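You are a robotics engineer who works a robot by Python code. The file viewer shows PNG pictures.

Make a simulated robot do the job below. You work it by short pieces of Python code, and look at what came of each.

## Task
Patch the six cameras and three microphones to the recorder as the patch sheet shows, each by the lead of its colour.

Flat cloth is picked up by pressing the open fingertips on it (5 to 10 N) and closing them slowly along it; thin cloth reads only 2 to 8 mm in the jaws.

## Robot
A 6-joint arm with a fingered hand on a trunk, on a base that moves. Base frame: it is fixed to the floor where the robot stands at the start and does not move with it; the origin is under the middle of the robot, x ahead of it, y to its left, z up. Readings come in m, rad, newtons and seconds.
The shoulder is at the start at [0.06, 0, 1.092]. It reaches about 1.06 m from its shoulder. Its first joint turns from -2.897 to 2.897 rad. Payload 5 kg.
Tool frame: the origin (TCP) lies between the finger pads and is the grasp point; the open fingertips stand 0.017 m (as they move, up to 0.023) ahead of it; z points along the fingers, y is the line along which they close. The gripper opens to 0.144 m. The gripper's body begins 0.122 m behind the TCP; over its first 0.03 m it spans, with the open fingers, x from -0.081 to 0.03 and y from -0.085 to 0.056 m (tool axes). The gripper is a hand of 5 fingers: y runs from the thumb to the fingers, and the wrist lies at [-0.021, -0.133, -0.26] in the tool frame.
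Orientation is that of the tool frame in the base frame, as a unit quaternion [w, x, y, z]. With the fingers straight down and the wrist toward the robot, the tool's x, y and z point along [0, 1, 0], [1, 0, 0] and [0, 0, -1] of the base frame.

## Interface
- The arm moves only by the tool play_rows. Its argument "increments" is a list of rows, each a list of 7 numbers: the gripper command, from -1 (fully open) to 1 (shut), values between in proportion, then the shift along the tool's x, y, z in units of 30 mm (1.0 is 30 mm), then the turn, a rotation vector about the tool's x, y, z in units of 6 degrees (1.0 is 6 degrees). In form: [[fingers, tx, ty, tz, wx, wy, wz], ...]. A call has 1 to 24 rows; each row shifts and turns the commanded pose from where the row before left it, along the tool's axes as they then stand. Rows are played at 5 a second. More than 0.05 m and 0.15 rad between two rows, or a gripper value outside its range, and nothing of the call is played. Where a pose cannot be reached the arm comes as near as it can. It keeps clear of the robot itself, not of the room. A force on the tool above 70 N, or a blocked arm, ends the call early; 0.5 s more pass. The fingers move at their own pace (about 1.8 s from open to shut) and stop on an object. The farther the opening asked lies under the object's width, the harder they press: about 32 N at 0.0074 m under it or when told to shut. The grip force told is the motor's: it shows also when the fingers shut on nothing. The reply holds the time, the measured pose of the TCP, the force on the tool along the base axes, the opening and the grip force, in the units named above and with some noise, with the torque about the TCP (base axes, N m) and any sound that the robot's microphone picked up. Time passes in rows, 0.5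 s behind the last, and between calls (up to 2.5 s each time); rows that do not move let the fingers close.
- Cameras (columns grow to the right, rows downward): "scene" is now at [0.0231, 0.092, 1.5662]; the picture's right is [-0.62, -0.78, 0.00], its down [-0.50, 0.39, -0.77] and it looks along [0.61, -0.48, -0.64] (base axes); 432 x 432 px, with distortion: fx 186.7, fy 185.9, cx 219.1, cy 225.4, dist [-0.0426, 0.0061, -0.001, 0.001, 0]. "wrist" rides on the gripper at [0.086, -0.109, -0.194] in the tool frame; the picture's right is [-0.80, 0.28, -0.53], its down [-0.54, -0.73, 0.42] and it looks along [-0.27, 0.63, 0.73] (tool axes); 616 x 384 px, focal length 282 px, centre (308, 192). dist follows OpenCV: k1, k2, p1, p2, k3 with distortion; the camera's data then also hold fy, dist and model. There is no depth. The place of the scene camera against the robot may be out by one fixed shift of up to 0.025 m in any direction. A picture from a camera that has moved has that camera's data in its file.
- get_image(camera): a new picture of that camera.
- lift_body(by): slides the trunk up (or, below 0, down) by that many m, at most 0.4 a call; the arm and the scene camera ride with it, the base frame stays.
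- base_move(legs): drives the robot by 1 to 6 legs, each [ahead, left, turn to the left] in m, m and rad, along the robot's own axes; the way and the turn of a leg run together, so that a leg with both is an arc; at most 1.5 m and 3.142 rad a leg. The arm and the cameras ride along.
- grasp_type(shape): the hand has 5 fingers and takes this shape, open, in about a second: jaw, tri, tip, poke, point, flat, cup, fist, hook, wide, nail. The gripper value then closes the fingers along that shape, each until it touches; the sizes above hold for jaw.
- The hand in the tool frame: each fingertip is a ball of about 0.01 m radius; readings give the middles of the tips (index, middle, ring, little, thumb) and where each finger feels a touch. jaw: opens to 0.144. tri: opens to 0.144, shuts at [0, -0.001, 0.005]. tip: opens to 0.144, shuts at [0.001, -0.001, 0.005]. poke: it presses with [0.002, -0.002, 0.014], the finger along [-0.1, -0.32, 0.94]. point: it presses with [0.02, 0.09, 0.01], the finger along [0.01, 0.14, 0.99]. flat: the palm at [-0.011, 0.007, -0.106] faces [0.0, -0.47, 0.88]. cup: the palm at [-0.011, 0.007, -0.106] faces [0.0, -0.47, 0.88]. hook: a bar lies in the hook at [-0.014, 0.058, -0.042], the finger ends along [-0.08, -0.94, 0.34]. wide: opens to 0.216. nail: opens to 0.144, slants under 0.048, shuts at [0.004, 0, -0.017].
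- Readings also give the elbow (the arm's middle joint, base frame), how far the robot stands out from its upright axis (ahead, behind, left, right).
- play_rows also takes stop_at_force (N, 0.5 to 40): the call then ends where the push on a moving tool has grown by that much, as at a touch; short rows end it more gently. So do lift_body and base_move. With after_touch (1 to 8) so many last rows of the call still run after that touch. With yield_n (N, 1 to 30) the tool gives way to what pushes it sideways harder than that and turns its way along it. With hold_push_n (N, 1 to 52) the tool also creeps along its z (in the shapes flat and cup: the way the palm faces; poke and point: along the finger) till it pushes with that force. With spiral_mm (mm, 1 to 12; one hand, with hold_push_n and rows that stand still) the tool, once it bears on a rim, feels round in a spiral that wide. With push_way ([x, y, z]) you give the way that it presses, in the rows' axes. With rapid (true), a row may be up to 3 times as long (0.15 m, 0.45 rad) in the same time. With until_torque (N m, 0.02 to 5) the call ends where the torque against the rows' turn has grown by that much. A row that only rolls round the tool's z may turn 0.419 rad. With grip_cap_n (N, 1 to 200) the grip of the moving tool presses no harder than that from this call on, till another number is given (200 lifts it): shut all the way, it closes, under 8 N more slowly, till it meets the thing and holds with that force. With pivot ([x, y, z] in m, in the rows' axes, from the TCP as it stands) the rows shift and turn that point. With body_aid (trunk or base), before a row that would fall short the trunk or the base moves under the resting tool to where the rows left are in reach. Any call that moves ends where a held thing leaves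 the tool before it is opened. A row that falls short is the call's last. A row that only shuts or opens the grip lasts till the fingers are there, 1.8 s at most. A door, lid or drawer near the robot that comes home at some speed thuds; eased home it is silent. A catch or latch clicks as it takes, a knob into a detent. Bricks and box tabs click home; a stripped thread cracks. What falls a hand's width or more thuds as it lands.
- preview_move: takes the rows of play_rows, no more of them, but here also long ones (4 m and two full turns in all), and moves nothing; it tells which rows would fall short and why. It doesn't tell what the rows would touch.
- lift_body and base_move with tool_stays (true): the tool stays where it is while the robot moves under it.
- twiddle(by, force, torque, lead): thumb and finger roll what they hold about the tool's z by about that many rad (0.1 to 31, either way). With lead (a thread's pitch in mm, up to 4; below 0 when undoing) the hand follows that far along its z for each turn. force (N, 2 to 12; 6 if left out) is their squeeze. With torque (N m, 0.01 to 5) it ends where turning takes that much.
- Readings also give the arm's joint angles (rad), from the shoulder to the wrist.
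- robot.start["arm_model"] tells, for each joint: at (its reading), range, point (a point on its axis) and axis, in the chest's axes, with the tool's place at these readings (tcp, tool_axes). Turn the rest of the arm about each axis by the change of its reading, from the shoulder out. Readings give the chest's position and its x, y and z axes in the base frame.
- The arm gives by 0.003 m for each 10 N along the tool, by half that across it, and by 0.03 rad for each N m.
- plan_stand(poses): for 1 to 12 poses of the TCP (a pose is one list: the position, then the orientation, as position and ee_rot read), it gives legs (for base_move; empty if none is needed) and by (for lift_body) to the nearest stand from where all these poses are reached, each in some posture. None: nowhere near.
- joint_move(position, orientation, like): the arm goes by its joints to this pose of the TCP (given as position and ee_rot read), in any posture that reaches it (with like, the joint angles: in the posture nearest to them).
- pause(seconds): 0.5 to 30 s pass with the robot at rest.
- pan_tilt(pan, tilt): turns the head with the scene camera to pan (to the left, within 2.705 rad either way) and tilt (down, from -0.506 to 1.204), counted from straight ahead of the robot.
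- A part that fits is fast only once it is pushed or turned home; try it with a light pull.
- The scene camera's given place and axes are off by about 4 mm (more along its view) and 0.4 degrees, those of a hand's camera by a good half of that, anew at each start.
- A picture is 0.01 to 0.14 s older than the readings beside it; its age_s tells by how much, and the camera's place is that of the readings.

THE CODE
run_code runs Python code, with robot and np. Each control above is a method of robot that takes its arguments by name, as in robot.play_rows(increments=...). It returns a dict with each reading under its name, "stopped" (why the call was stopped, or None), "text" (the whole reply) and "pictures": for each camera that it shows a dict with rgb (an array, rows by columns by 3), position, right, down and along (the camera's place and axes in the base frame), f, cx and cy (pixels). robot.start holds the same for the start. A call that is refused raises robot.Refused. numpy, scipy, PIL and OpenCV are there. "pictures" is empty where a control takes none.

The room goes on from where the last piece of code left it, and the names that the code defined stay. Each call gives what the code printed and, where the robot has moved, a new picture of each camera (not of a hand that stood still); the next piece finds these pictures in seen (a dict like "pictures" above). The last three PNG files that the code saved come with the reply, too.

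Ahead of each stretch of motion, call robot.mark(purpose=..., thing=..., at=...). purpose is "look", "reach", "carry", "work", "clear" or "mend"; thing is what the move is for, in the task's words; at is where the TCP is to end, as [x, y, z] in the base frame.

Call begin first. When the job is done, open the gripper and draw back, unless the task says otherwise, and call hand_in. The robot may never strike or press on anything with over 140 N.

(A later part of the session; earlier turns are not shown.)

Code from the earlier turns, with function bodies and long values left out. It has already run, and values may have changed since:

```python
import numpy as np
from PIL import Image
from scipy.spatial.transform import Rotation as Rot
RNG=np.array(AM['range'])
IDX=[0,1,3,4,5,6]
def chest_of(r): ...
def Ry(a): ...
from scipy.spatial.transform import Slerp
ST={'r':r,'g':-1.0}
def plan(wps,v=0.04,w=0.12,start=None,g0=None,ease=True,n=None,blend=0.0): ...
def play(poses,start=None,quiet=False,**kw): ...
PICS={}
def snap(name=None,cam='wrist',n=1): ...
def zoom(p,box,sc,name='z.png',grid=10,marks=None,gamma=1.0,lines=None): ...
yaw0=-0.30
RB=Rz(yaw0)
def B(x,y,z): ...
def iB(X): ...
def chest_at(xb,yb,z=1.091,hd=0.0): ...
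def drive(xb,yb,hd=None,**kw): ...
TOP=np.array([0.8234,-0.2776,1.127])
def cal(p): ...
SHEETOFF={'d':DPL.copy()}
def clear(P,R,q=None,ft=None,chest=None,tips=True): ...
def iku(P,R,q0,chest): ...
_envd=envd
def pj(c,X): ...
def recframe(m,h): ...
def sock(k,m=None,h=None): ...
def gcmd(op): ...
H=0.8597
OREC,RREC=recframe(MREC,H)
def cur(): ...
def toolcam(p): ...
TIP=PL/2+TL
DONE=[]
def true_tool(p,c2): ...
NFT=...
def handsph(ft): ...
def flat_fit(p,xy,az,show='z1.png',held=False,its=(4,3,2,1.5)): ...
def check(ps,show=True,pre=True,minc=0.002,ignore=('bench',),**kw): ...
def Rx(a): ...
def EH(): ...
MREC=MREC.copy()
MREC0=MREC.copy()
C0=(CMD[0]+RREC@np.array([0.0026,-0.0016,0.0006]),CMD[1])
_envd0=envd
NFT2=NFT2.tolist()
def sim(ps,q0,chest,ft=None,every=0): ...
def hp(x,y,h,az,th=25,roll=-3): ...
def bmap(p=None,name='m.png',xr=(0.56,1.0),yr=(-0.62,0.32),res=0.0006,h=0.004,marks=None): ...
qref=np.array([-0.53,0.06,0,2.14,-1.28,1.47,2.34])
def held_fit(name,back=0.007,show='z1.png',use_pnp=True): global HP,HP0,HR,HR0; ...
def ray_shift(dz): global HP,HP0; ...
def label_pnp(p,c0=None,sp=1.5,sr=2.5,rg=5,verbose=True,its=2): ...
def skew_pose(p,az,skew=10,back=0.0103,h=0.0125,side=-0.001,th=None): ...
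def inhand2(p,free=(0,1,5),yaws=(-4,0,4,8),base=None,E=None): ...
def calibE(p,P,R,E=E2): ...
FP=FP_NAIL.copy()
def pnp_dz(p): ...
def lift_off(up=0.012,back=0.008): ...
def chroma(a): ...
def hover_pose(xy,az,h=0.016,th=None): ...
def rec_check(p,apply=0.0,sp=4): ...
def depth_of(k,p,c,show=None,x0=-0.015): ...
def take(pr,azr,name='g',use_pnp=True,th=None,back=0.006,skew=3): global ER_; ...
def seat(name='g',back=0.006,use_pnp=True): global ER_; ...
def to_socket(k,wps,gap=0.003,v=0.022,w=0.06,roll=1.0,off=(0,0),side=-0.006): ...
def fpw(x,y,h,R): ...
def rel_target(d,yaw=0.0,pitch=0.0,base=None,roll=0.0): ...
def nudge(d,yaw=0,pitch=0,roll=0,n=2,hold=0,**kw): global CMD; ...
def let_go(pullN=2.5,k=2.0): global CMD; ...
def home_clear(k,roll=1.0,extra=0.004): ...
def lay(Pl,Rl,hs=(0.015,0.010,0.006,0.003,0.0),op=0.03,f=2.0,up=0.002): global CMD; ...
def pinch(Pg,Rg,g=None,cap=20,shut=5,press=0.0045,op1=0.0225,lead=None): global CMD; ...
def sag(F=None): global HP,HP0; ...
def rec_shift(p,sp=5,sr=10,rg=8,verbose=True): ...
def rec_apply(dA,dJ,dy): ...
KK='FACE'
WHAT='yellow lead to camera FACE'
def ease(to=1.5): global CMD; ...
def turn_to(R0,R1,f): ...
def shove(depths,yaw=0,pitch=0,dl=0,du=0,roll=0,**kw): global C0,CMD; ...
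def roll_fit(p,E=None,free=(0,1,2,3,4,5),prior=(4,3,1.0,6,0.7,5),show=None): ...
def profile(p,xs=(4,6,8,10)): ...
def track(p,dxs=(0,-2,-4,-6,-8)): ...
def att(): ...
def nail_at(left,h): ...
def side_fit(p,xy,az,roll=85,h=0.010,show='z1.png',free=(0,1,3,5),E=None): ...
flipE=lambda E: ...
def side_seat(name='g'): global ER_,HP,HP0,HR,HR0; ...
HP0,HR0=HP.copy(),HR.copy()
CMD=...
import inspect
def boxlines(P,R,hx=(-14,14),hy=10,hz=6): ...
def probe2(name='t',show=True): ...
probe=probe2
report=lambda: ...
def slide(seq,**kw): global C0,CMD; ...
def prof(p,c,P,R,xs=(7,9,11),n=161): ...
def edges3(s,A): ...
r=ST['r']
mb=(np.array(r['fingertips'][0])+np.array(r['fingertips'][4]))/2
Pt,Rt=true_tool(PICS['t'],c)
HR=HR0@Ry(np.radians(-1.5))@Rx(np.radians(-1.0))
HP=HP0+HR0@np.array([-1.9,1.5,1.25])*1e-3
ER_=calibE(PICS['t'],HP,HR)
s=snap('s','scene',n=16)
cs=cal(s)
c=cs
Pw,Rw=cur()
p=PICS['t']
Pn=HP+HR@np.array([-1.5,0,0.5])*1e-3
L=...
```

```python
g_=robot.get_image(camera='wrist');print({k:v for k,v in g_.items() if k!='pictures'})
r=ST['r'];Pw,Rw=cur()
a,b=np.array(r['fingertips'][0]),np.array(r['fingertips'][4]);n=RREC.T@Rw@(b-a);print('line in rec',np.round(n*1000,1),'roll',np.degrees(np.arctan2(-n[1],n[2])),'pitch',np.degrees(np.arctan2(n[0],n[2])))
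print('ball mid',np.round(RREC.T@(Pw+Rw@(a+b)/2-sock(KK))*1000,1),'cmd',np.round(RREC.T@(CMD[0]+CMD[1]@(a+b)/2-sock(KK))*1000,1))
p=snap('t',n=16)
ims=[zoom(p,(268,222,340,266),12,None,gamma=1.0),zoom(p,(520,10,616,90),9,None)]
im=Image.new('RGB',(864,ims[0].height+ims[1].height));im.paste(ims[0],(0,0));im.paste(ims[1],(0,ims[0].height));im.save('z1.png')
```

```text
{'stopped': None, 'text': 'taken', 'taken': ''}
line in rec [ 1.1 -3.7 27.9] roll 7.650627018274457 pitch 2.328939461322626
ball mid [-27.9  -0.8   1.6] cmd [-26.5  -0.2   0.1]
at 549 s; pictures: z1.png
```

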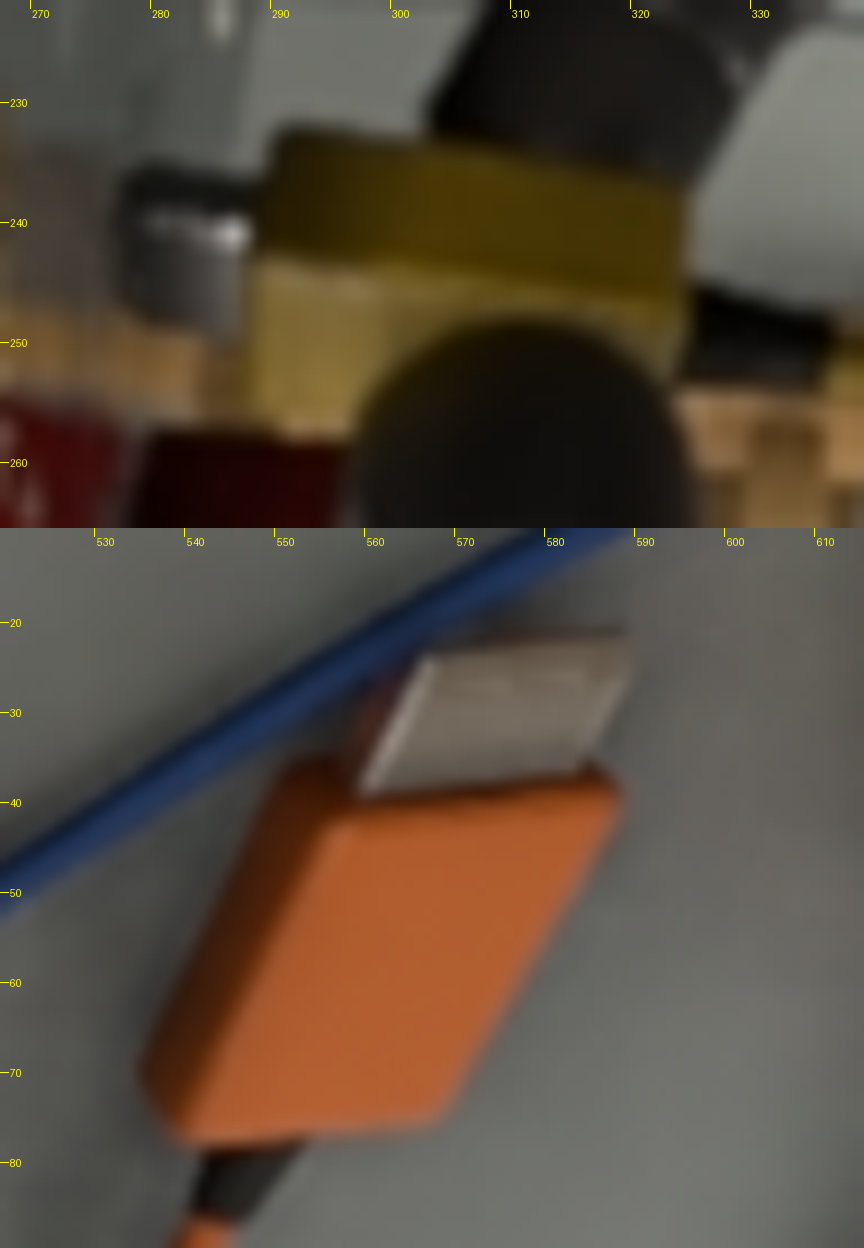

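```python
B0=C0
C0=rel_target([0,-0.0003,0.0005],0,np.radians(-1.0),B0,np.radians(-3.8))
mid=rel_target([0,-0.00015,0.00025],0,np.radians(-0.5),B0,np.radians(-1.9))
ps=[(mid[0]+RREC[:,0]*0.0003,mid[1],1),(C0[0]+RREC[:,0]*0.0003,C0[1],1),(C0[0]+RREC[:,0]*0.0015,C0[1],1),(C0[0]+RREC[:,0]*0.002,C0[1],1),(C0[0]+RREC[:,0]*0.002,C0[1],1),(C0[0]+RREC[:,0]*0.002,C0[1],1)]
r=play(ps,start=CMD,quiet=True);CMD=ps[-1][:2];o=probe();print(r['fingertips'][4],r['opening'],r['touch'])
```

```text
F [-2.3 -0.3 -0.3] tip [-0.4  0.2  0.2] read [1.  1.5 1.3] ang [-2.4 -1.7  0.1] | slip [-1.3  0.   0.6] [ 1.5 -0.8 -0. ] (30) T [ 0.    0.01 -0.09] [] 
[0.0002, -0.0139, -0.0186] 0.0039 [[0.0011, 0.0063, -0.013], None, None, None, [0.0004, -0.0057, -0.0144]]
at 550 s; pictures: scene, wrist, z1.png
```

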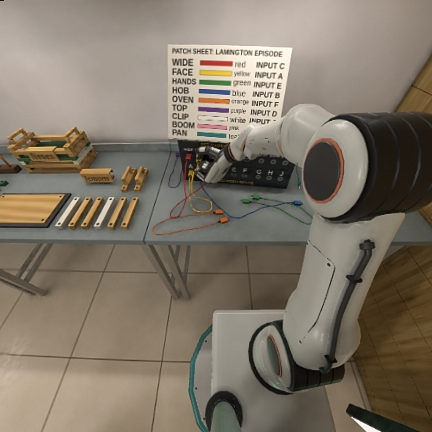

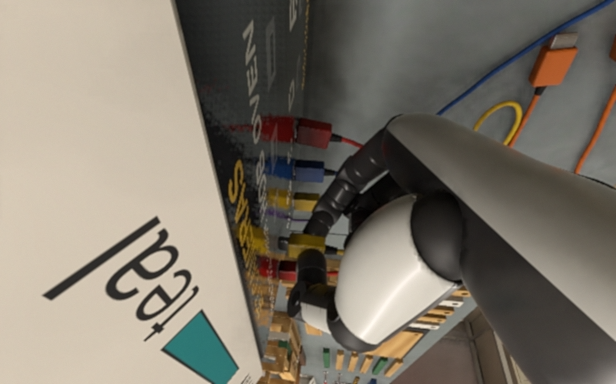

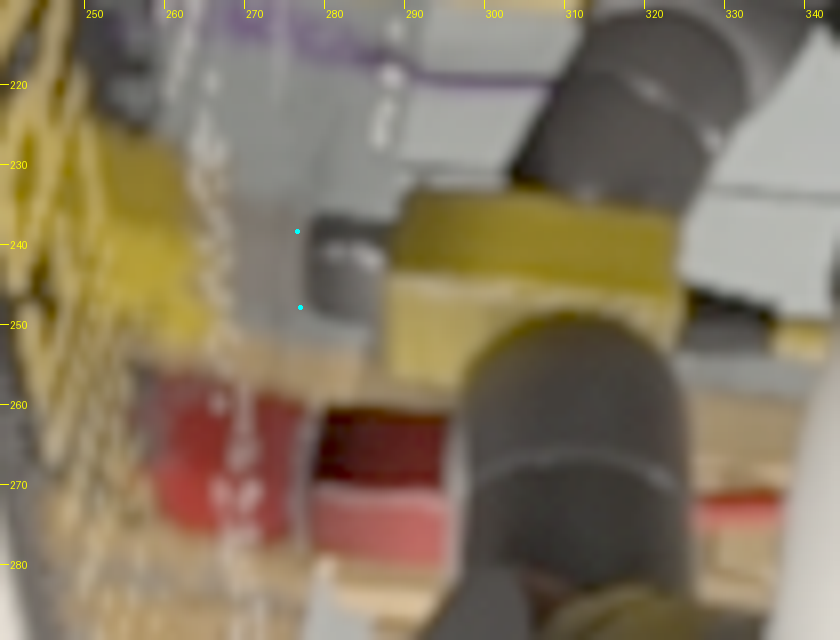

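```python
o=slide([(3.0,0,0),(4.0,0,0),(4.0,0,0),(4.0,0,0)])
```

```text
F [-6.2 -0.3 -0.5] tip [-0.4  0.3  0.4] read [1.2 1.5 1.5] ang [-2.6 -2.2  0.3] | slip [-1.3  0.   0.5] [ 1.3 -1.3 -0. ] (30) T [ 0.01 -0.04 -0.09] [] 
   grip 20.1 0.0041 [0.0048, 0.0125, -0.0152] [0.0015, -0.0137, -0.0186]
at 551 s; pictures: scene, wrist, z1.png
```

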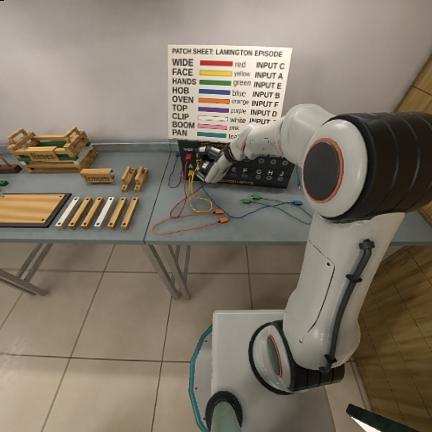

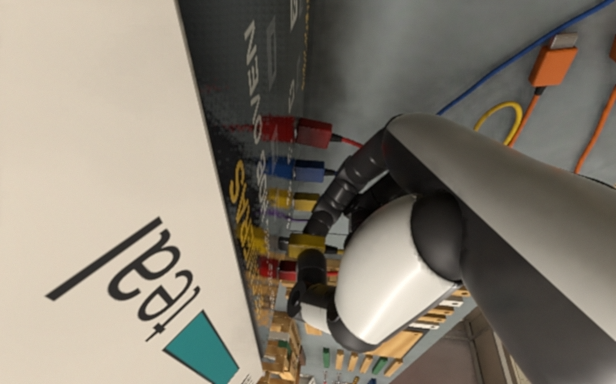

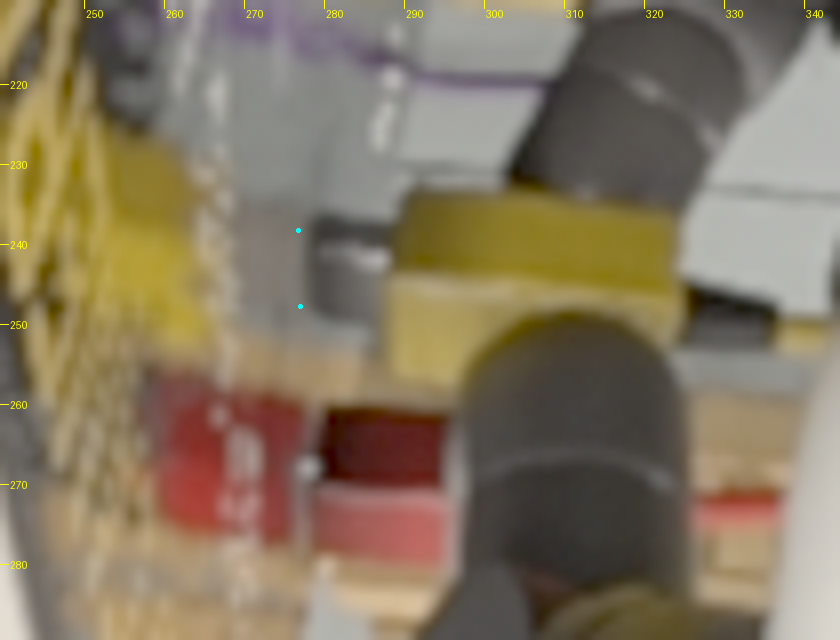

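```python
Pb,Rb_=cur();way=(CMD[1].T@RREC[:,0]).tolist()
robot.mark(purpose='work',thing=WHAT,at=(CMD[0]+RREC[:,0]*0.006).tolist())
r=robot.play_rows(increments=[[1,0,0,0,0,0,0]]*3,hold_push_n=6,spiral_mm=3,push_way=way);ST['r']=r
print(r['text']);CMD=cur();print('moved',np.round(RREC.T@(CMD[0]-Pb)*1000,1));o=probe()
```

```text
t: 567.8
position: [0.9242, -0.1961, 0.9947]
ee_rot: [-0.623, 0.631, -0.379, 0.266]
ft_force: [-3.9, 3.4, -0.2]
mean force: [-3.09, 0.84, 0.03]
ft_torque: [-0.01, -0.03, 0.0]
opening: 0.0034
finger_force: 19.5
shape: nail
fingertips: [[0.0048, 0.0125, -0.0152], [-0.0118, -0.0031, -0.0831], [-0.0367, -0.0061, -0.0924], [-0.0521, -0.0079, -0.0999], [0.0012, -0.0148, -0.0182]]
touch: [[0.0018, 0.0054, -0.0134], -, -, -, [0.001, -0.007, -0.0141]]
joint angles: [-0.119, 0.284, 0.0, 1.789, 0.798, 0.892, 1.504]
elbow: [0.3471, -0.2741, 1.3133]
joints allow a turn about the tool's z of: [3.142, -0.524]
the tool went since the first touch: [0.0022, -0.0049, 0.0008]
trunk travel left (down, up): [-0.394, 0.196]
robot x, y, heading: [0.1552, -0.2348, -0.295]
stands out: [0.734, 0.319, 0.319, 0.319]
chest position: [0.1576, -0.2313, 0.9845]
chest axes: [[0.9566, -0.2914, -0.0007], [0.2914, 0.9566, -0.0008], [0.001, 0.0006, 1.0]]
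head pan, tilt: [0.002, 0.901]
stops so far: 1
moved [ 2.  -5.2  2.6]
F [-3.2 -0.5  0. ] tip [ 3.8 -3.9  1.8] read [ 3.3 -3.6  4.1] ang [ 1.9 -1.2  0.1] | slip [-1.2  0.   0.9] [ 6.  -0.2  0. ] (26) T [ 0.   -0.03  0.  ] []
at 568 s; pictures: scene, wrist, z1.png
```

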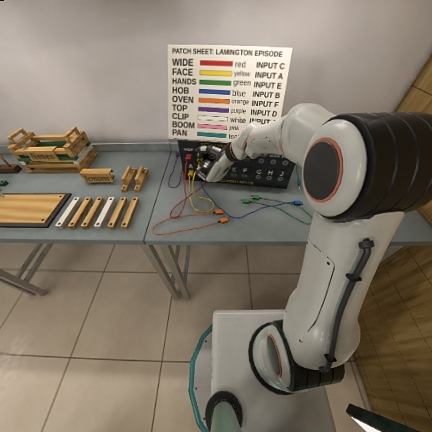

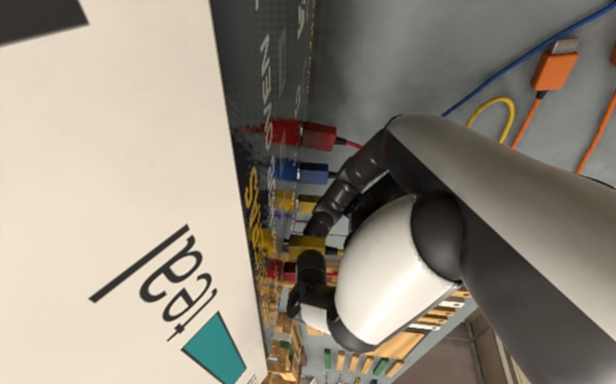

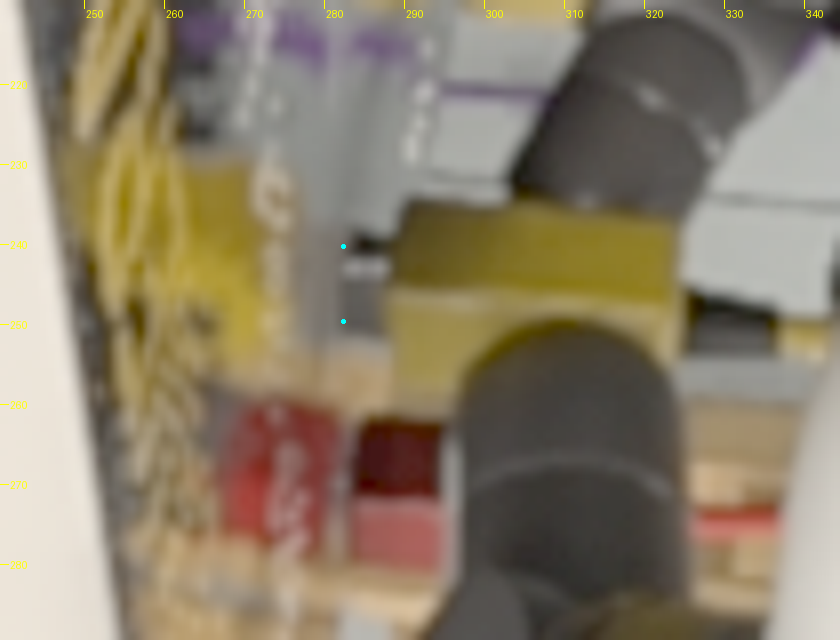

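```python
a=RREC[:,0];P,R=cur();CMD=(P+a*0.0016,R);C0=(CMD[0]-a*0.0054,R)
robot.mark(purpose='work',thing=WHAT,at=(C0[0]+a*0.014).tolist())
o=slide([(7,0,0),(8.5,0,0),(10,0,0),(11.5,0,0),(11.5,0,0),(11.5,0,0)],grip_cap_n=22)
```

```text
F [-9.2  0.4 -0.5] tip [ 8.  -3.6  2.1] read [ 8.3 -3.   3.4] ang [ 2.2 -2.5 -0. ] | slip [-1.3  0.   0.9] [ 6.3 -1.6  0. ] (27) T [-0.   -0.07 -0.12] [] 
   grip 22.0 0.0037 [0.0048, 0.0125, -0.0152] [0.0012, -0.0148, -0.0182]
at 569 s; pictures: scene, wrist, z1.png
```

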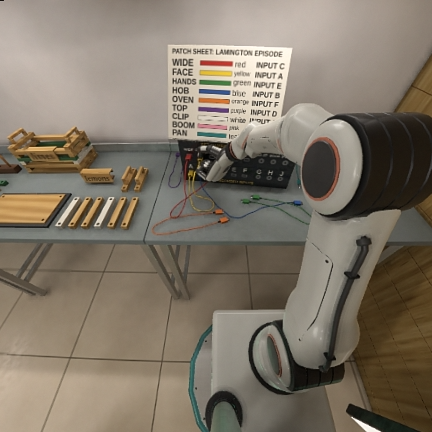

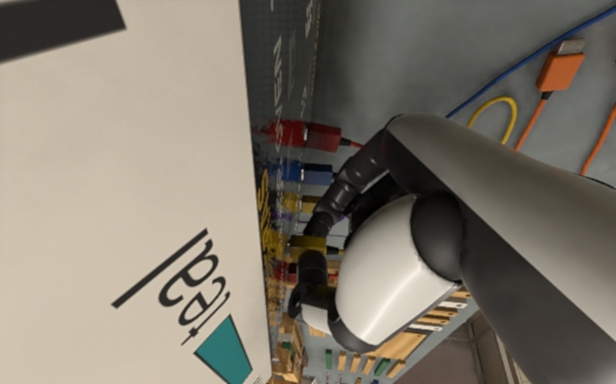

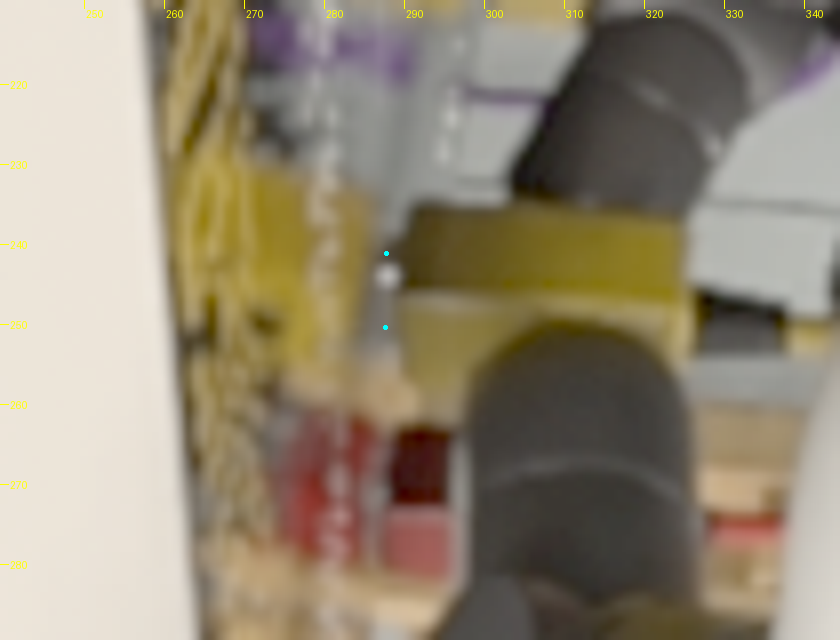

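```python
o=slide([(12.7,0,0),(14,0,0),(14,0,0),(14,0,0)])
```

```text
F [-12.2   1.   -0.2] tip [ 9.1 -3.7  2.5] read [ 9.5 -2.   4.2] ang [ 2.2 -2.2 -0. ] | slip [-1.1  0.   1. ] [ 6.3 -1.2 -0. ] (30) T [-0.01 -0.03 -0.12] ['heard: snap'] 
   grip 21.9 0.0037 [0.0048, 0.0125, -0.0152] [-0.0001, -0.0147, -0.0183]
at 570 s; pictures: scene, wrist, z1.png
```

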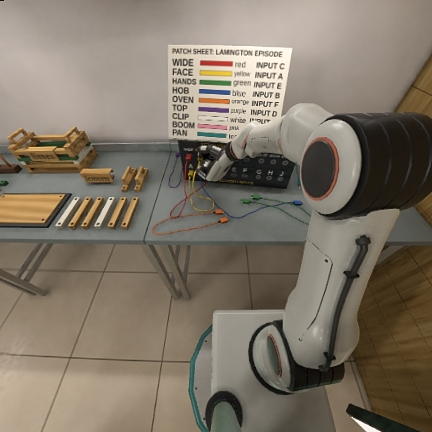

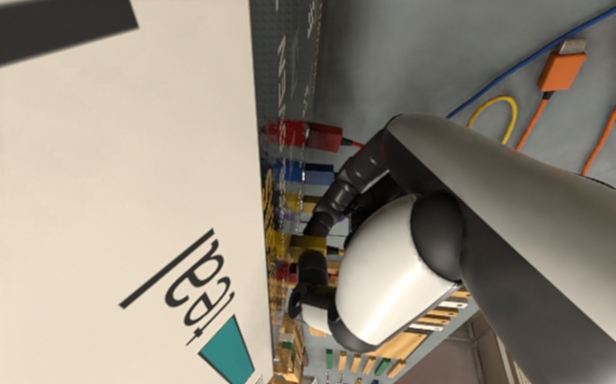

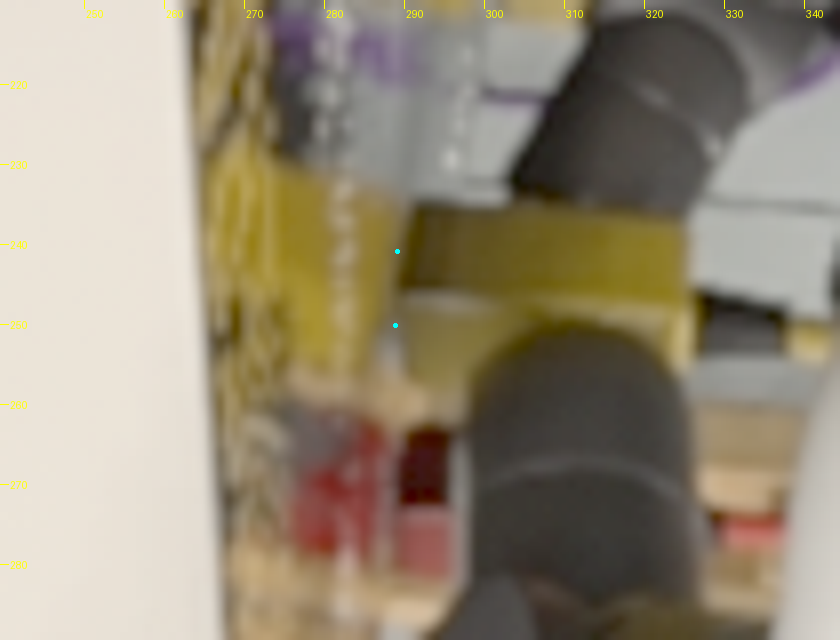

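```python
let_go();DONE.append('FACE')
```

```text
pull [ 2.7  1.9 -0.7] []
at 571 s; pictures: scene, wrist
```

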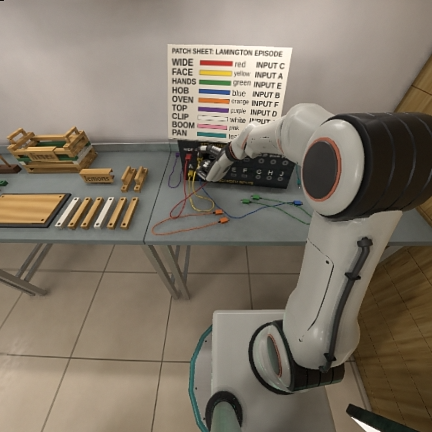

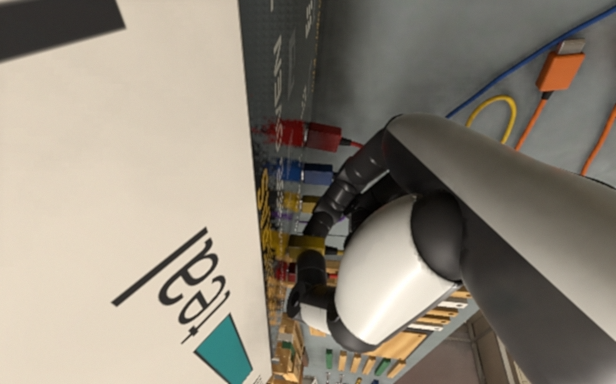

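```python
bmap(xr=(0.58,1.26),yr=(-0.7,0.38),res=0.0009)
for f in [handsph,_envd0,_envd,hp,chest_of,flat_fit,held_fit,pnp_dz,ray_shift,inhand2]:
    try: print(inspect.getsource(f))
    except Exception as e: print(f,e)
print([ (k,np.round(iB(sock(k)),3).tolist()) for k in ('A','D','F','J','WIDE')], np.round(iB(OREC),3), np.degrees(np.arctan2(*(RB.T@RREC[:,0])[1::-1])))
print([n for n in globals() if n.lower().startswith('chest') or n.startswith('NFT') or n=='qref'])
```

```text
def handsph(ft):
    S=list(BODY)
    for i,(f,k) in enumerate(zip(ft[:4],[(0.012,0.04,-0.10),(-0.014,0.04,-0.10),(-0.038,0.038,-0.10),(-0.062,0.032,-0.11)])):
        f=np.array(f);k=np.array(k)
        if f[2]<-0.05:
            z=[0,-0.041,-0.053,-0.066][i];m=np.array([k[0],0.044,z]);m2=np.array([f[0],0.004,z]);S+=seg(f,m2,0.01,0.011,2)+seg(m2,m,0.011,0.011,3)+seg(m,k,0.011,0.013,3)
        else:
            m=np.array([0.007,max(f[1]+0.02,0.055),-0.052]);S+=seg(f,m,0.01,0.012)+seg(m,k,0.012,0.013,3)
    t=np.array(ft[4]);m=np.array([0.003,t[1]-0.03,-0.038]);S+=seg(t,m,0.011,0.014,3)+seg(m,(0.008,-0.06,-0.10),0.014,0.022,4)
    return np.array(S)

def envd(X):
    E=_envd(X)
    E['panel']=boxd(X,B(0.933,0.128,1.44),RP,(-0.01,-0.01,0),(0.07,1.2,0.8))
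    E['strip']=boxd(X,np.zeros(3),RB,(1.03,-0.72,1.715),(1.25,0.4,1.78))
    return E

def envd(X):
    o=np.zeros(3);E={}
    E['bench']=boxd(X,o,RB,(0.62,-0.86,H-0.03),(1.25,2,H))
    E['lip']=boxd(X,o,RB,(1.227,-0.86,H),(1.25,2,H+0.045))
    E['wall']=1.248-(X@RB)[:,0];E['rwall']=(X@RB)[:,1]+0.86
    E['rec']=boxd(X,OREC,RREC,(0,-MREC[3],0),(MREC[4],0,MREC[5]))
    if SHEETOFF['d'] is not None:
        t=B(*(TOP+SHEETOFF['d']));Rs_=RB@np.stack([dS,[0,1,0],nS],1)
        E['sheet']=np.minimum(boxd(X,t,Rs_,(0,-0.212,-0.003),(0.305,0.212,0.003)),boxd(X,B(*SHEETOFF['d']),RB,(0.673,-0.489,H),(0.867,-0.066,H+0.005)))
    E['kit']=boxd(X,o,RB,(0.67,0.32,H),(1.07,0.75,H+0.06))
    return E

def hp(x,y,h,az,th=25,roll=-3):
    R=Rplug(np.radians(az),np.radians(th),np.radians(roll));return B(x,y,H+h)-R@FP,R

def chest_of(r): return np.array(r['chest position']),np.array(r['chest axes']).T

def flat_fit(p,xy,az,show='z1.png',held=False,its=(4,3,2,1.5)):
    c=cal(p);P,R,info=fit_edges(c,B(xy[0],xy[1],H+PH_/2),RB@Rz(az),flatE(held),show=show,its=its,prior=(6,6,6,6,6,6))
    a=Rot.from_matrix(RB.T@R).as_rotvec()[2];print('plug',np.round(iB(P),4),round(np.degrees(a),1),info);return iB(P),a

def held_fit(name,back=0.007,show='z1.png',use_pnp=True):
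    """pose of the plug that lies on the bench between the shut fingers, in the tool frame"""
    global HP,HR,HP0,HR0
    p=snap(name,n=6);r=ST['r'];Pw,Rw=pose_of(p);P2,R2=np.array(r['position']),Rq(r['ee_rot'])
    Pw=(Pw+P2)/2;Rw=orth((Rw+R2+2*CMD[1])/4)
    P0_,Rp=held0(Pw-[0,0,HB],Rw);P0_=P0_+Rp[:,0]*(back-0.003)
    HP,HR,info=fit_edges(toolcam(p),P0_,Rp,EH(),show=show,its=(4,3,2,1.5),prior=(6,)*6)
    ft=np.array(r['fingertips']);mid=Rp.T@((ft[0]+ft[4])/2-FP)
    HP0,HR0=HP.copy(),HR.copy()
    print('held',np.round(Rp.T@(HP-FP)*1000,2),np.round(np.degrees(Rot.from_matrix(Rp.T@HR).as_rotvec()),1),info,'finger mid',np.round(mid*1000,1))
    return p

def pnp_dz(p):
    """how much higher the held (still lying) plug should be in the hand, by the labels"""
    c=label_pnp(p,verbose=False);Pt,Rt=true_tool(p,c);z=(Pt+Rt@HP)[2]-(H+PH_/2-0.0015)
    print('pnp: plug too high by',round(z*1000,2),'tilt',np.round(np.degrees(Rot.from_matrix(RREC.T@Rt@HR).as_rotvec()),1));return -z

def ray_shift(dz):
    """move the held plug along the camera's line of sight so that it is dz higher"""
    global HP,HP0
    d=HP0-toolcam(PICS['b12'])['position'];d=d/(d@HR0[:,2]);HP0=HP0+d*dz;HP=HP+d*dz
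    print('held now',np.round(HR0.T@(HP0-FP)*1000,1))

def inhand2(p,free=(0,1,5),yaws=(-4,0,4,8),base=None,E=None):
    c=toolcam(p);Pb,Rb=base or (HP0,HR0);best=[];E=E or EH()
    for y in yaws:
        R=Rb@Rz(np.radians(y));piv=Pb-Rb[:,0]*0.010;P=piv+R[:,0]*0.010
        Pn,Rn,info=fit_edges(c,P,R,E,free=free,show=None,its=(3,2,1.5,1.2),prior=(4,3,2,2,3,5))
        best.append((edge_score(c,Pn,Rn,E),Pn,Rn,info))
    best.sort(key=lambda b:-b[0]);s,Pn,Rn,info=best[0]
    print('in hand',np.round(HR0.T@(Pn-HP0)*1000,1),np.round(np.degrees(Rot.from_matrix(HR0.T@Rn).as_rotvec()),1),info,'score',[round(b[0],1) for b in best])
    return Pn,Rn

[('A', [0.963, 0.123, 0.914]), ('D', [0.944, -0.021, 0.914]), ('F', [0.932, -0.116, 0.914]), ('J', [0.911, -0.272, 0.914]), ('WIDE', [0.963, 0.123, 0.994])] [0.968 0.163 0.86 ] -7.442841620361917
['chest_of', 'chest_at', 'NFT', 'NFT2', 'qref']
at 571 s; pictures: m.png
```

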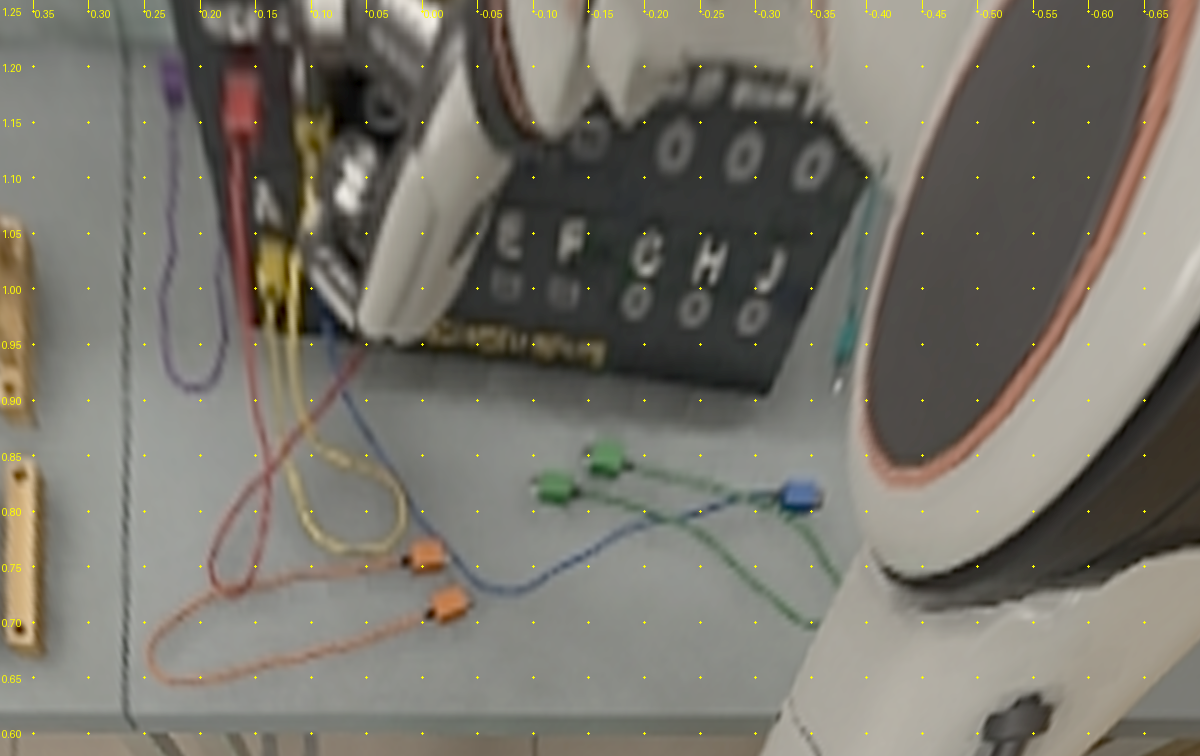

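```python
print(MREC,NFT,NFT2,qref,yaw0)
ROLL=np.radians(3);TH=np.radians(25)
for bx,by in ((0.29,0.19),(0.33,0.1),(0.36,0.05),(0.37,0.0),(0.375,-0.1),(0.33,0.15)):
    ch=chest_at(bx,by,0.985)
    for nm,(P,R) in dict(L=skew_pose((1.187,0.224),0,skew=7,back=0.01),L2=skew_pose((1.187,0.24),0,skew=7,back=0.01),hov=hover_pose((1.187,0.224),0,h=0.06),D=skew_pose(iB(sock('D'))[:2]-[0.015,0],np.radians(-7.4),skew=7,back=0.01,h=0.06)).items():
        q,e=iku(P,R,qref,ch);marg=np.minimum(q[IDX]-RNG[IDX,0],RNG[IDX,1]-q[IDX])
        print((bx,by),nm,round(e,4),np.round(q[IDX],2),'marg',round(marg.min(),2),{k:round(v,3) for k,v in clear(P,R,q,ft=NFT2,chest=ch).items() if v<0.03 and k!='bench'})
```

```text
[ 0.96813181  0.16282116 -0.12990209  0.47664019  0.15622437  0.19838822  0.04017301  0.04829065  0.13439786  0.05453121  0.01236556] [[0.0034, 0.0291, -0.0166], [-0.0121, -0.0051, -0.067], [-0.0352, -0.0097, -0.0784], [-0.0513, -0.0123, -0.0885], [0.0021, -0.03, -0.0179]] [[0.0034, 0.0255, -0.0166], [-0.0121, -0.0051, -0.067], [-0.0352, -0.0097, -0.0784], [-0.0513, -0.0123, -0.0885], [0.0021, -0.0255, -0.0179]] [-0.53  0.06  0.    2.14 -1.28  1.47  2.34] -0.3
(0.29, 0.19) L 0.0 [ 0.13  0.89  1.   -1.08  1.2   1.78] marg 0.96 {'rec': 0.012}
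(0.29, 0.19) L2 0.0 [ 0.1   0.9   0.98 -1.09  1.22  1.79] marg 0.94 {'rec': 0.028}
(0.29, 0.19) hov 0.0 [ 0.11  0.91  0.81 -1.11  1.41  1.65] marg 0.78 {'rec': 0.017, 'sheet': 0.028}
(0.29, 0.19) D 0.0 [ 0.53  0.16  1.99 -1.09  0.76  1.95] marg 0.57 {'rec': 0.011}
(0.33, 0.1) L 0.0 [-0.02  0.83  1.1  -1.13  1.27  1.91] marg 1.07 {'rec': 0.012}
(0.33, 0.1) L2 0.0 [-0.04  0.84  1.07 -1.14  1.3   1.9 ] marg 1.04 {'rec': 0.028}
(0.33, 0.1) hov 0.0 [-0.02  0.84  0.94 -1.16  1.47  1.78] marg 0.9 {'rec': 0.017, 'sheet': 0.028}
(0.33, 0.1) D 0.0 [ 0.33  0.03  2.15 -1.16  0.89  2.09] marg 0.41 {'rec': 0.011}
(0.36, 0.05) L 0.0 [-0.1   0.79  1.17 -1.15  1.31  1.97] marg 1.03 {'rec': 0.012}
(0.36, 0.05) L2 0.0 [-0.12  0.81  1.13 -1.16  1.34  1.97] marg 1.04 {'rec': 0.028}
(0.36, 0.05) hov 0.0 [-0.11  0.8   1.01 -1.18  1.52  1.84] marg 0.97 {'rec': 0.017, 'sheet': 0.028}
(0.36, 0.05) D 0.0 [ 0.21 -0.05  2.23 -1.18  0.99  2.16] marg 0.33 {'rec': 0.011}
(0.37, 0.0) L 0.0 [-0.17  0.83  1.1  -1.17  1.4   1.97] marg 1.03 {'rec': 0.012}
(0.37, 0.0) L2 0.0 [-0.19  0.86  1.05 -1.18  1.43  1.96] marg 1.02 {'rec': 0.028}
(0.37, 0.0) hov 0.0 [-0.18  0.85  0.92 -1.21  1.61  1.83] marg 0.89 {'rec': 0.017, 'sheet': 0.028}
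(0.37, 0.0) D 0.0 [ 0.07 -0.06  2.24 -1.19  1.09  2.22] marg 0.33 {'rec': 0.011}
(0.375, -0.1) L 0.0 [-0.3   1.03  0.75 -1.23  1.64  1.86] marg 0.72 {'rec': 0.012}
(0.375, -0.1) L2 0.0 [-0.32  1.08  0.65 -1.24  1.7   1.82] marg 0.62 {'rec': 0.028}
(0.375, -0.1) hov 0.0 [-0.3   1.15  0.37 -1.36  1.96  1.6 ] marg 0.34 {'rec': 0.017, 'sheet': 0.028}
(0.375, -0.1) D 0.0 [-0.17  0.02  2.15 -1.19  1.29  2.3 ] marg 0.41 {'rec': 0.011}
(0.33, 0.15) L 0.0 [ 0.06  0.78  1.18 -1.11  1.18  1.91] marg 1.09 {'rec': 0.012}
(0.33, 0.15) L2 0.0 [ 0.03  0.79  1.16 -1.12  1.21  1.91] marg 1.09 {'rec': 0.028}
(0.33, 0.15) hov 0.0 [ 0.05  0.78  1.03 -1.13  1.38  1.78] marg 1.0 {'rec': 0.017, 'sheet': 0.028}
(0.33, 0.15) D 0.0 [ 0.46  0.04  2.14 -1.13  0.8   2.03] marg 0.43 {'rec': 0.011}
at 571 s; pictures: none, as the robot has not moved
```

```python
P0,R0_=CMD;a=RREC[:,0];go=gcmd(0.017);g23=gcmd(0.026)
rel=[(P0+a*0.001,R0_,go),(P0+a*0.001,R0_,go),(P0-R0_[:,2]*0.006,R0_,go),(P0-R0_[:,2]*0.016,R0_,go)]
P1,R1=hp(0.75,0.085,0.19,5,25,3)
Rm=Slerp([0,1],Rot.from_matrix([R0_,R1]))
w=[(P0-R0_[:,2]*0.04-a*0.005,R0_,go),(P0-R0_[:,2]*0.07-a*0.045+[0,0,0.02],Rm(0.18).as_matrix(),go),(B(0.78,0.02,H+0.185),Rm(0.65).as_matrix(),g23),(P1,R1,g23)]
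ps=rel+plan(w,v=0.025,w=0.11,start=rel[-1][:2],g0=go,blend=1.2)
q=sim(ps,ST['r']['joint angles'],chest_of(ST['r']),ft=ST['r']['fingertips'],every=4)
SP=(0.32,-0.02);ch=chest_at(*SP,0.985,yaw0);sh=B(*SP,0)-B(0.218,-0.178,0)
for f in np.linspace(0,1,5):
    c_=chest_at(0.218+f*0.102,-0.178+f*0.158,0.985,yaw0);print({k:round(v,3) for k,v in clear(P1+sh*f,R1,q,ft=NFT2,chest=c_).items() if v<0.08})
Ph,Rh=hover_pose((1.187,0.228),0,h=0.03)
ps2=plan([(*hp(1.02,0.262,0.13,3,25,2),g23),(Ph,Rh,g23)],v=0.03,w=0.1,start=(P1+sh,R1),g0=g23,blend=1.5)
q2=sim(ps2,q,ch)
Pg,Rg=skew_pose((1.187,0.24),0,skew=7,back=0.01)
ps3=plan([(Pg+[0,0,0.03],Rg,1),(*hp(1.0,0.27,0.11,7,25,3),1),(*hp(0.70,0.31,0.15,7,25,3),1),(*hp(0.45,0.31,0.16,7,25,3),1),(*hp(0.60,0.12,0.16,3,25,3),1),(*hp(0.75,-0.02,0.11,0,25,3),1),(*hp(0.88,-0.015,0.06,0,25,3),1)],v=0.03,w=0.1,start=(Pg,Rg),g0=1,blend=1.5)
q3=sim(ps3,iku(Pg,Rg,q2,ch)[0],ch,every=5)
print(check(ps,ft=ST['r']['fingertips'],minc=-0.004))
```

```text
21 rows err 0.0 dq 0.17 margin [2.03 1.38 0.65 1.58 1.02 0.93] end [-0.83  0.15  1.66 -1.28  1.84  2.  ] {'rec': (0.009, 1), 'sheet': (0.015, 0)}
[[-0.12  0.29  1.78  0.8   0.89  1.51]
 [-0.1   0.26  1.82  0.78  0.91  1.49]
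 [-0.11  0.05  1.92  0.41  0.96  1.66]
 [-0.28 -0.07  1.87 -0.23  1.13  1.95]
 [-0.54 -0.06  1.81 -0.79  1.44  2.06]
 [-0.81  0.13  1.67 -1.24  1.8   2.02]]
{}
{}
{}
{}
{}
14 rows err 0.0033 dq 0.37 margin [2.03 0.77 0.17 1.53 0.94 1.  ] end [-0.5   1.29  0.21 -1.32  1.89  1.54] {'bench': (0.031, 13), 'lip': (0.034, 13), 'rec': (0.021, 13), 'sheet': (0.005, 5)}
48 rows err 0.0 dq 0.15 margin [1.18 0.88 0.11 1.56 0.53 0.55] end [-0.33 -0.    2.18 -1.19  1.17  2.25] {'bench': (0.014, 0), 'lip': (0.036, 0), 'rec': (0.028, 0), 'sheet': (0.02, 7), 'kit': (0.027, 4)}
[[-0.51  1.17  0.49 -1.23  1.68  1.7 ]
 [-0.59  0.78  1.02 -1.22  1.61  1.89]
 [-0.75  0.45  1.45 -1.23  1.66  2.05]
 [-0.98  0.21  1.72 -1.24  1.8   2.18]
 [-1.26  0.06  1.87 -1.25  2.03  2.28]
 [-1.59 -0.    1.93 -1.24  2.27  2.4 ]
 [-1.6  -0.18  2.11 -1.24  2.3   2.41]
 [-1.26 -0.47  2.35 -1.3   2.16  2.22]
 [-0.72 -0.52  2.45 -1.23  1.68  2.12]
 [-0.38 -0.2   2.32 -1.18  1.26  2.2 ]]
21 rows; ikerr 0.0 max dq 0.17 end q [-0.83  0.15  1.66 -1.28  1.84  2.  ] {'rec': (0.009, 1), 'sheet': (0.015, 0)}
True
at 571 s; pictures: scene, wrist
```

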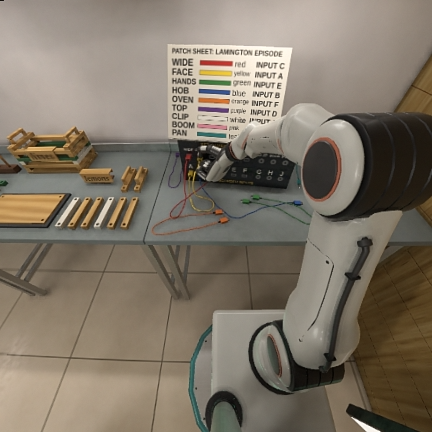

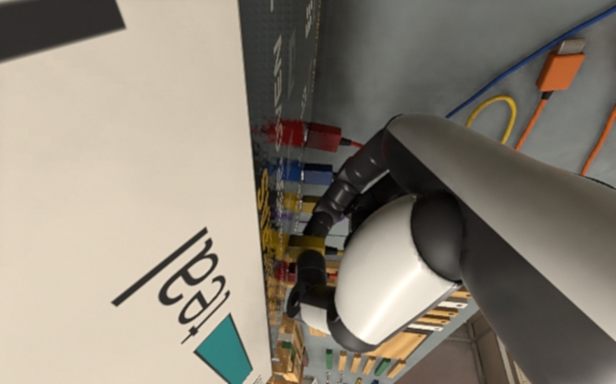

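```python
P1,R1=hp(0.75,0.075,0.18,5,25,3);Rm=Slerp([0,1],Rot.from_matrix([R0_,R1]))
w=[(P0-R0_[:,2]*0.04-a*0.005,R0_,go),(P0-R0_[:,2]*0.07-a*0.045+[0,0,0.02],Rm(0.18).as_matrix(),go),(B(0.78,0.015,H+0.18),Rm(0.65).as_matrix(),g23),(P1,R1,g23)]
ps=rel+plan(w,v=0.025,w=0.11,start=rel[-1][:2],g0=go,blend=1.2)
robot.mark(purpose='clear',thing='yellow plug in FACE',at=P1.tolist())
r=play(ps,start=CMD);CMD=ps[-1][:2]
if not r['stopped']:
    SP=(0.35,0.02);robot.mark(purpose='reach',thing='purple lead',at=(P1+B(*SP,0)-B(0.218,-0.178,0)).tolist())
    r=drive(*SP);CMD=cur()
bmap(xr=(0.58,1.26),yr=(-0.5,0.42),res=0.0008)
```

```text
t:575.3 | position:[0.7439, -0.15, 1.0219] | ft_force:[0.0, 0.2, 0.4] | ft_torque:[-0.02, -0.01, -0.01] | opening:0.0245 | finger_force:0.0 | joint angles:[-0.81, 0.133, 0.0, 1.716, -1.26, 1.78, 2.046] | stopped:  | []
t:577.3 | position:[0.9304, -0.0067, 1.0205] | ft_force:[0.7, 0.6, 0.5] | ft_torque:[0.01, 0.0, 0.0] | opening:0.0245 | finger_force:0.0 | joint angles:[-0.81, 0.133, 0.0, 1.716, -1.255, 1.778, 2.046] | stopped:  | []
base in bench frame [0.352 0.024] -0.298 tcp [0.8908 0.2686 1.0205]
at 577 s; pictures: scene, wrist, m.png
```

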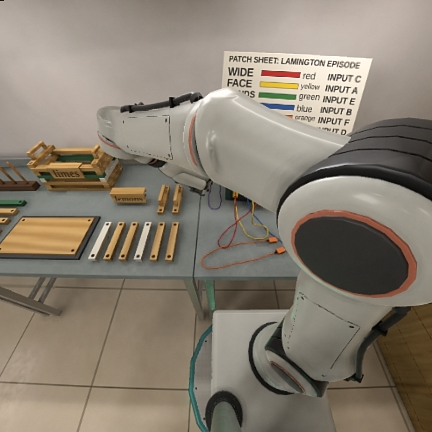

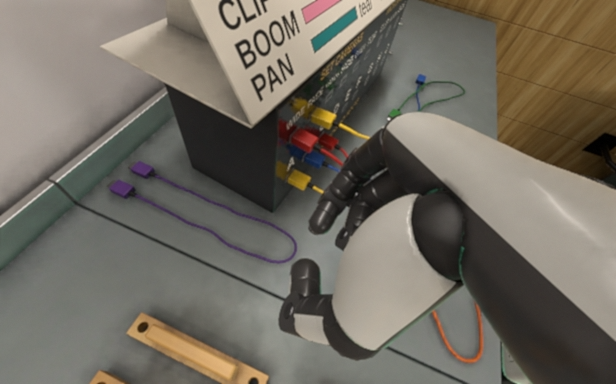

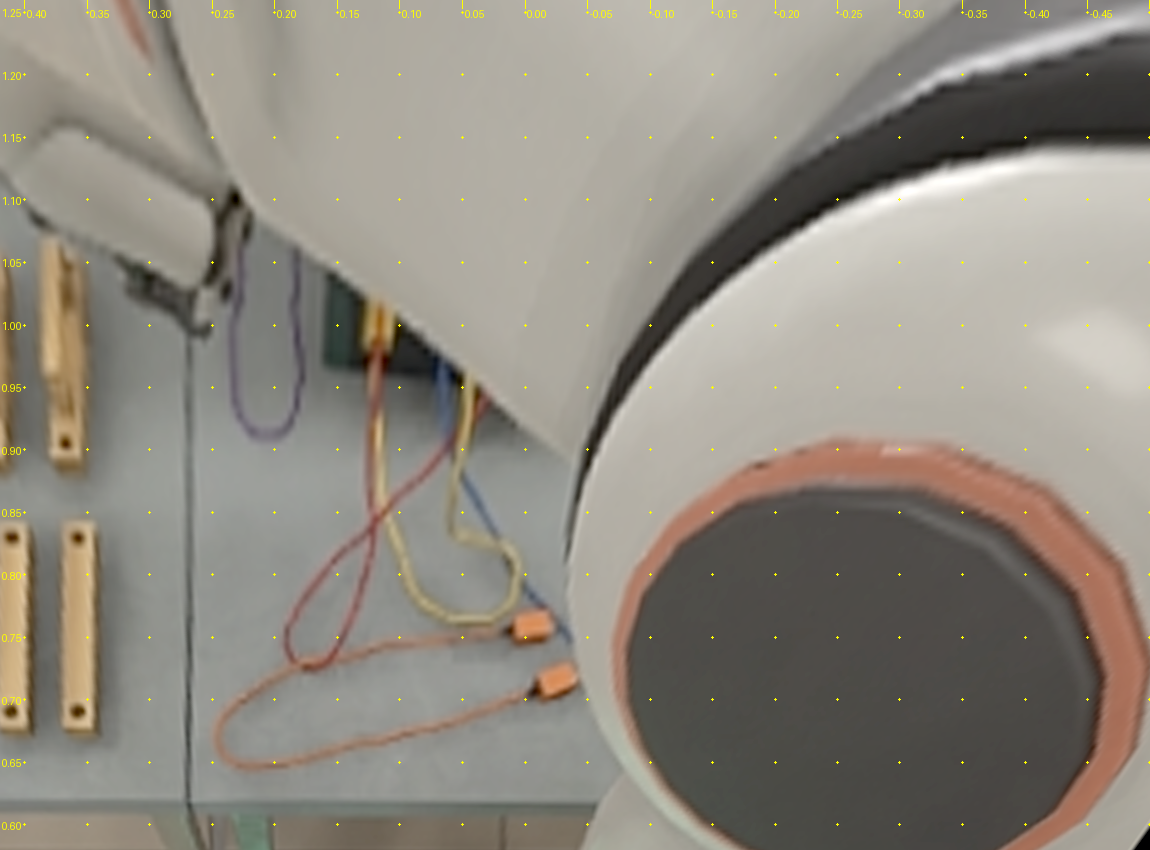

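```python
p=snap('pu0',n=6);c=cal(p)
o0,R00=recframe(MREC0,H);mv=lambda X:OREC+RREC@(R00.T@(X-o0))
d_=SHEETOFF['d'];foot=[mv(B(*(np.array(q)+d_))) for q in ((0.674,-0.066,H),(0.867,-0.066,H),(0.867,-0.488,H),(0.674,-0.488,H),(0.674,-0.066,H))]
print([np.round(iB(x),3).tolist() for x in foot])
recl=[OREC+RREC@np.array(q) for q in ((0,0,0),(MREC[4],0,0),(MREC[4],0,MREC[5]),(0,0,MREC[5]),(0,0,0))]
tp=mv(B(*(TOP+d_+[0,0.212,0])))
zoom(c,(90,0,400,280),4,'z1.png',lines=[pj(c,np.array(foot)),pj(c,np.array(recl)),pj(c,np.array([foot[0],tp]))],marks=pj(c,np.array([B(1.187,0.224,H+0.012),B(1.186,0.182,H+0.012)])))
```

```text
[[0.971, 0.192, 1.057], [1.163, 0.171, 1.057], [1.118, -0.248, 1.057], [0.926, -0.228, 1.057], [0.971, 0.192, 1.057]]
at 577 s; pictures: z1.png
```

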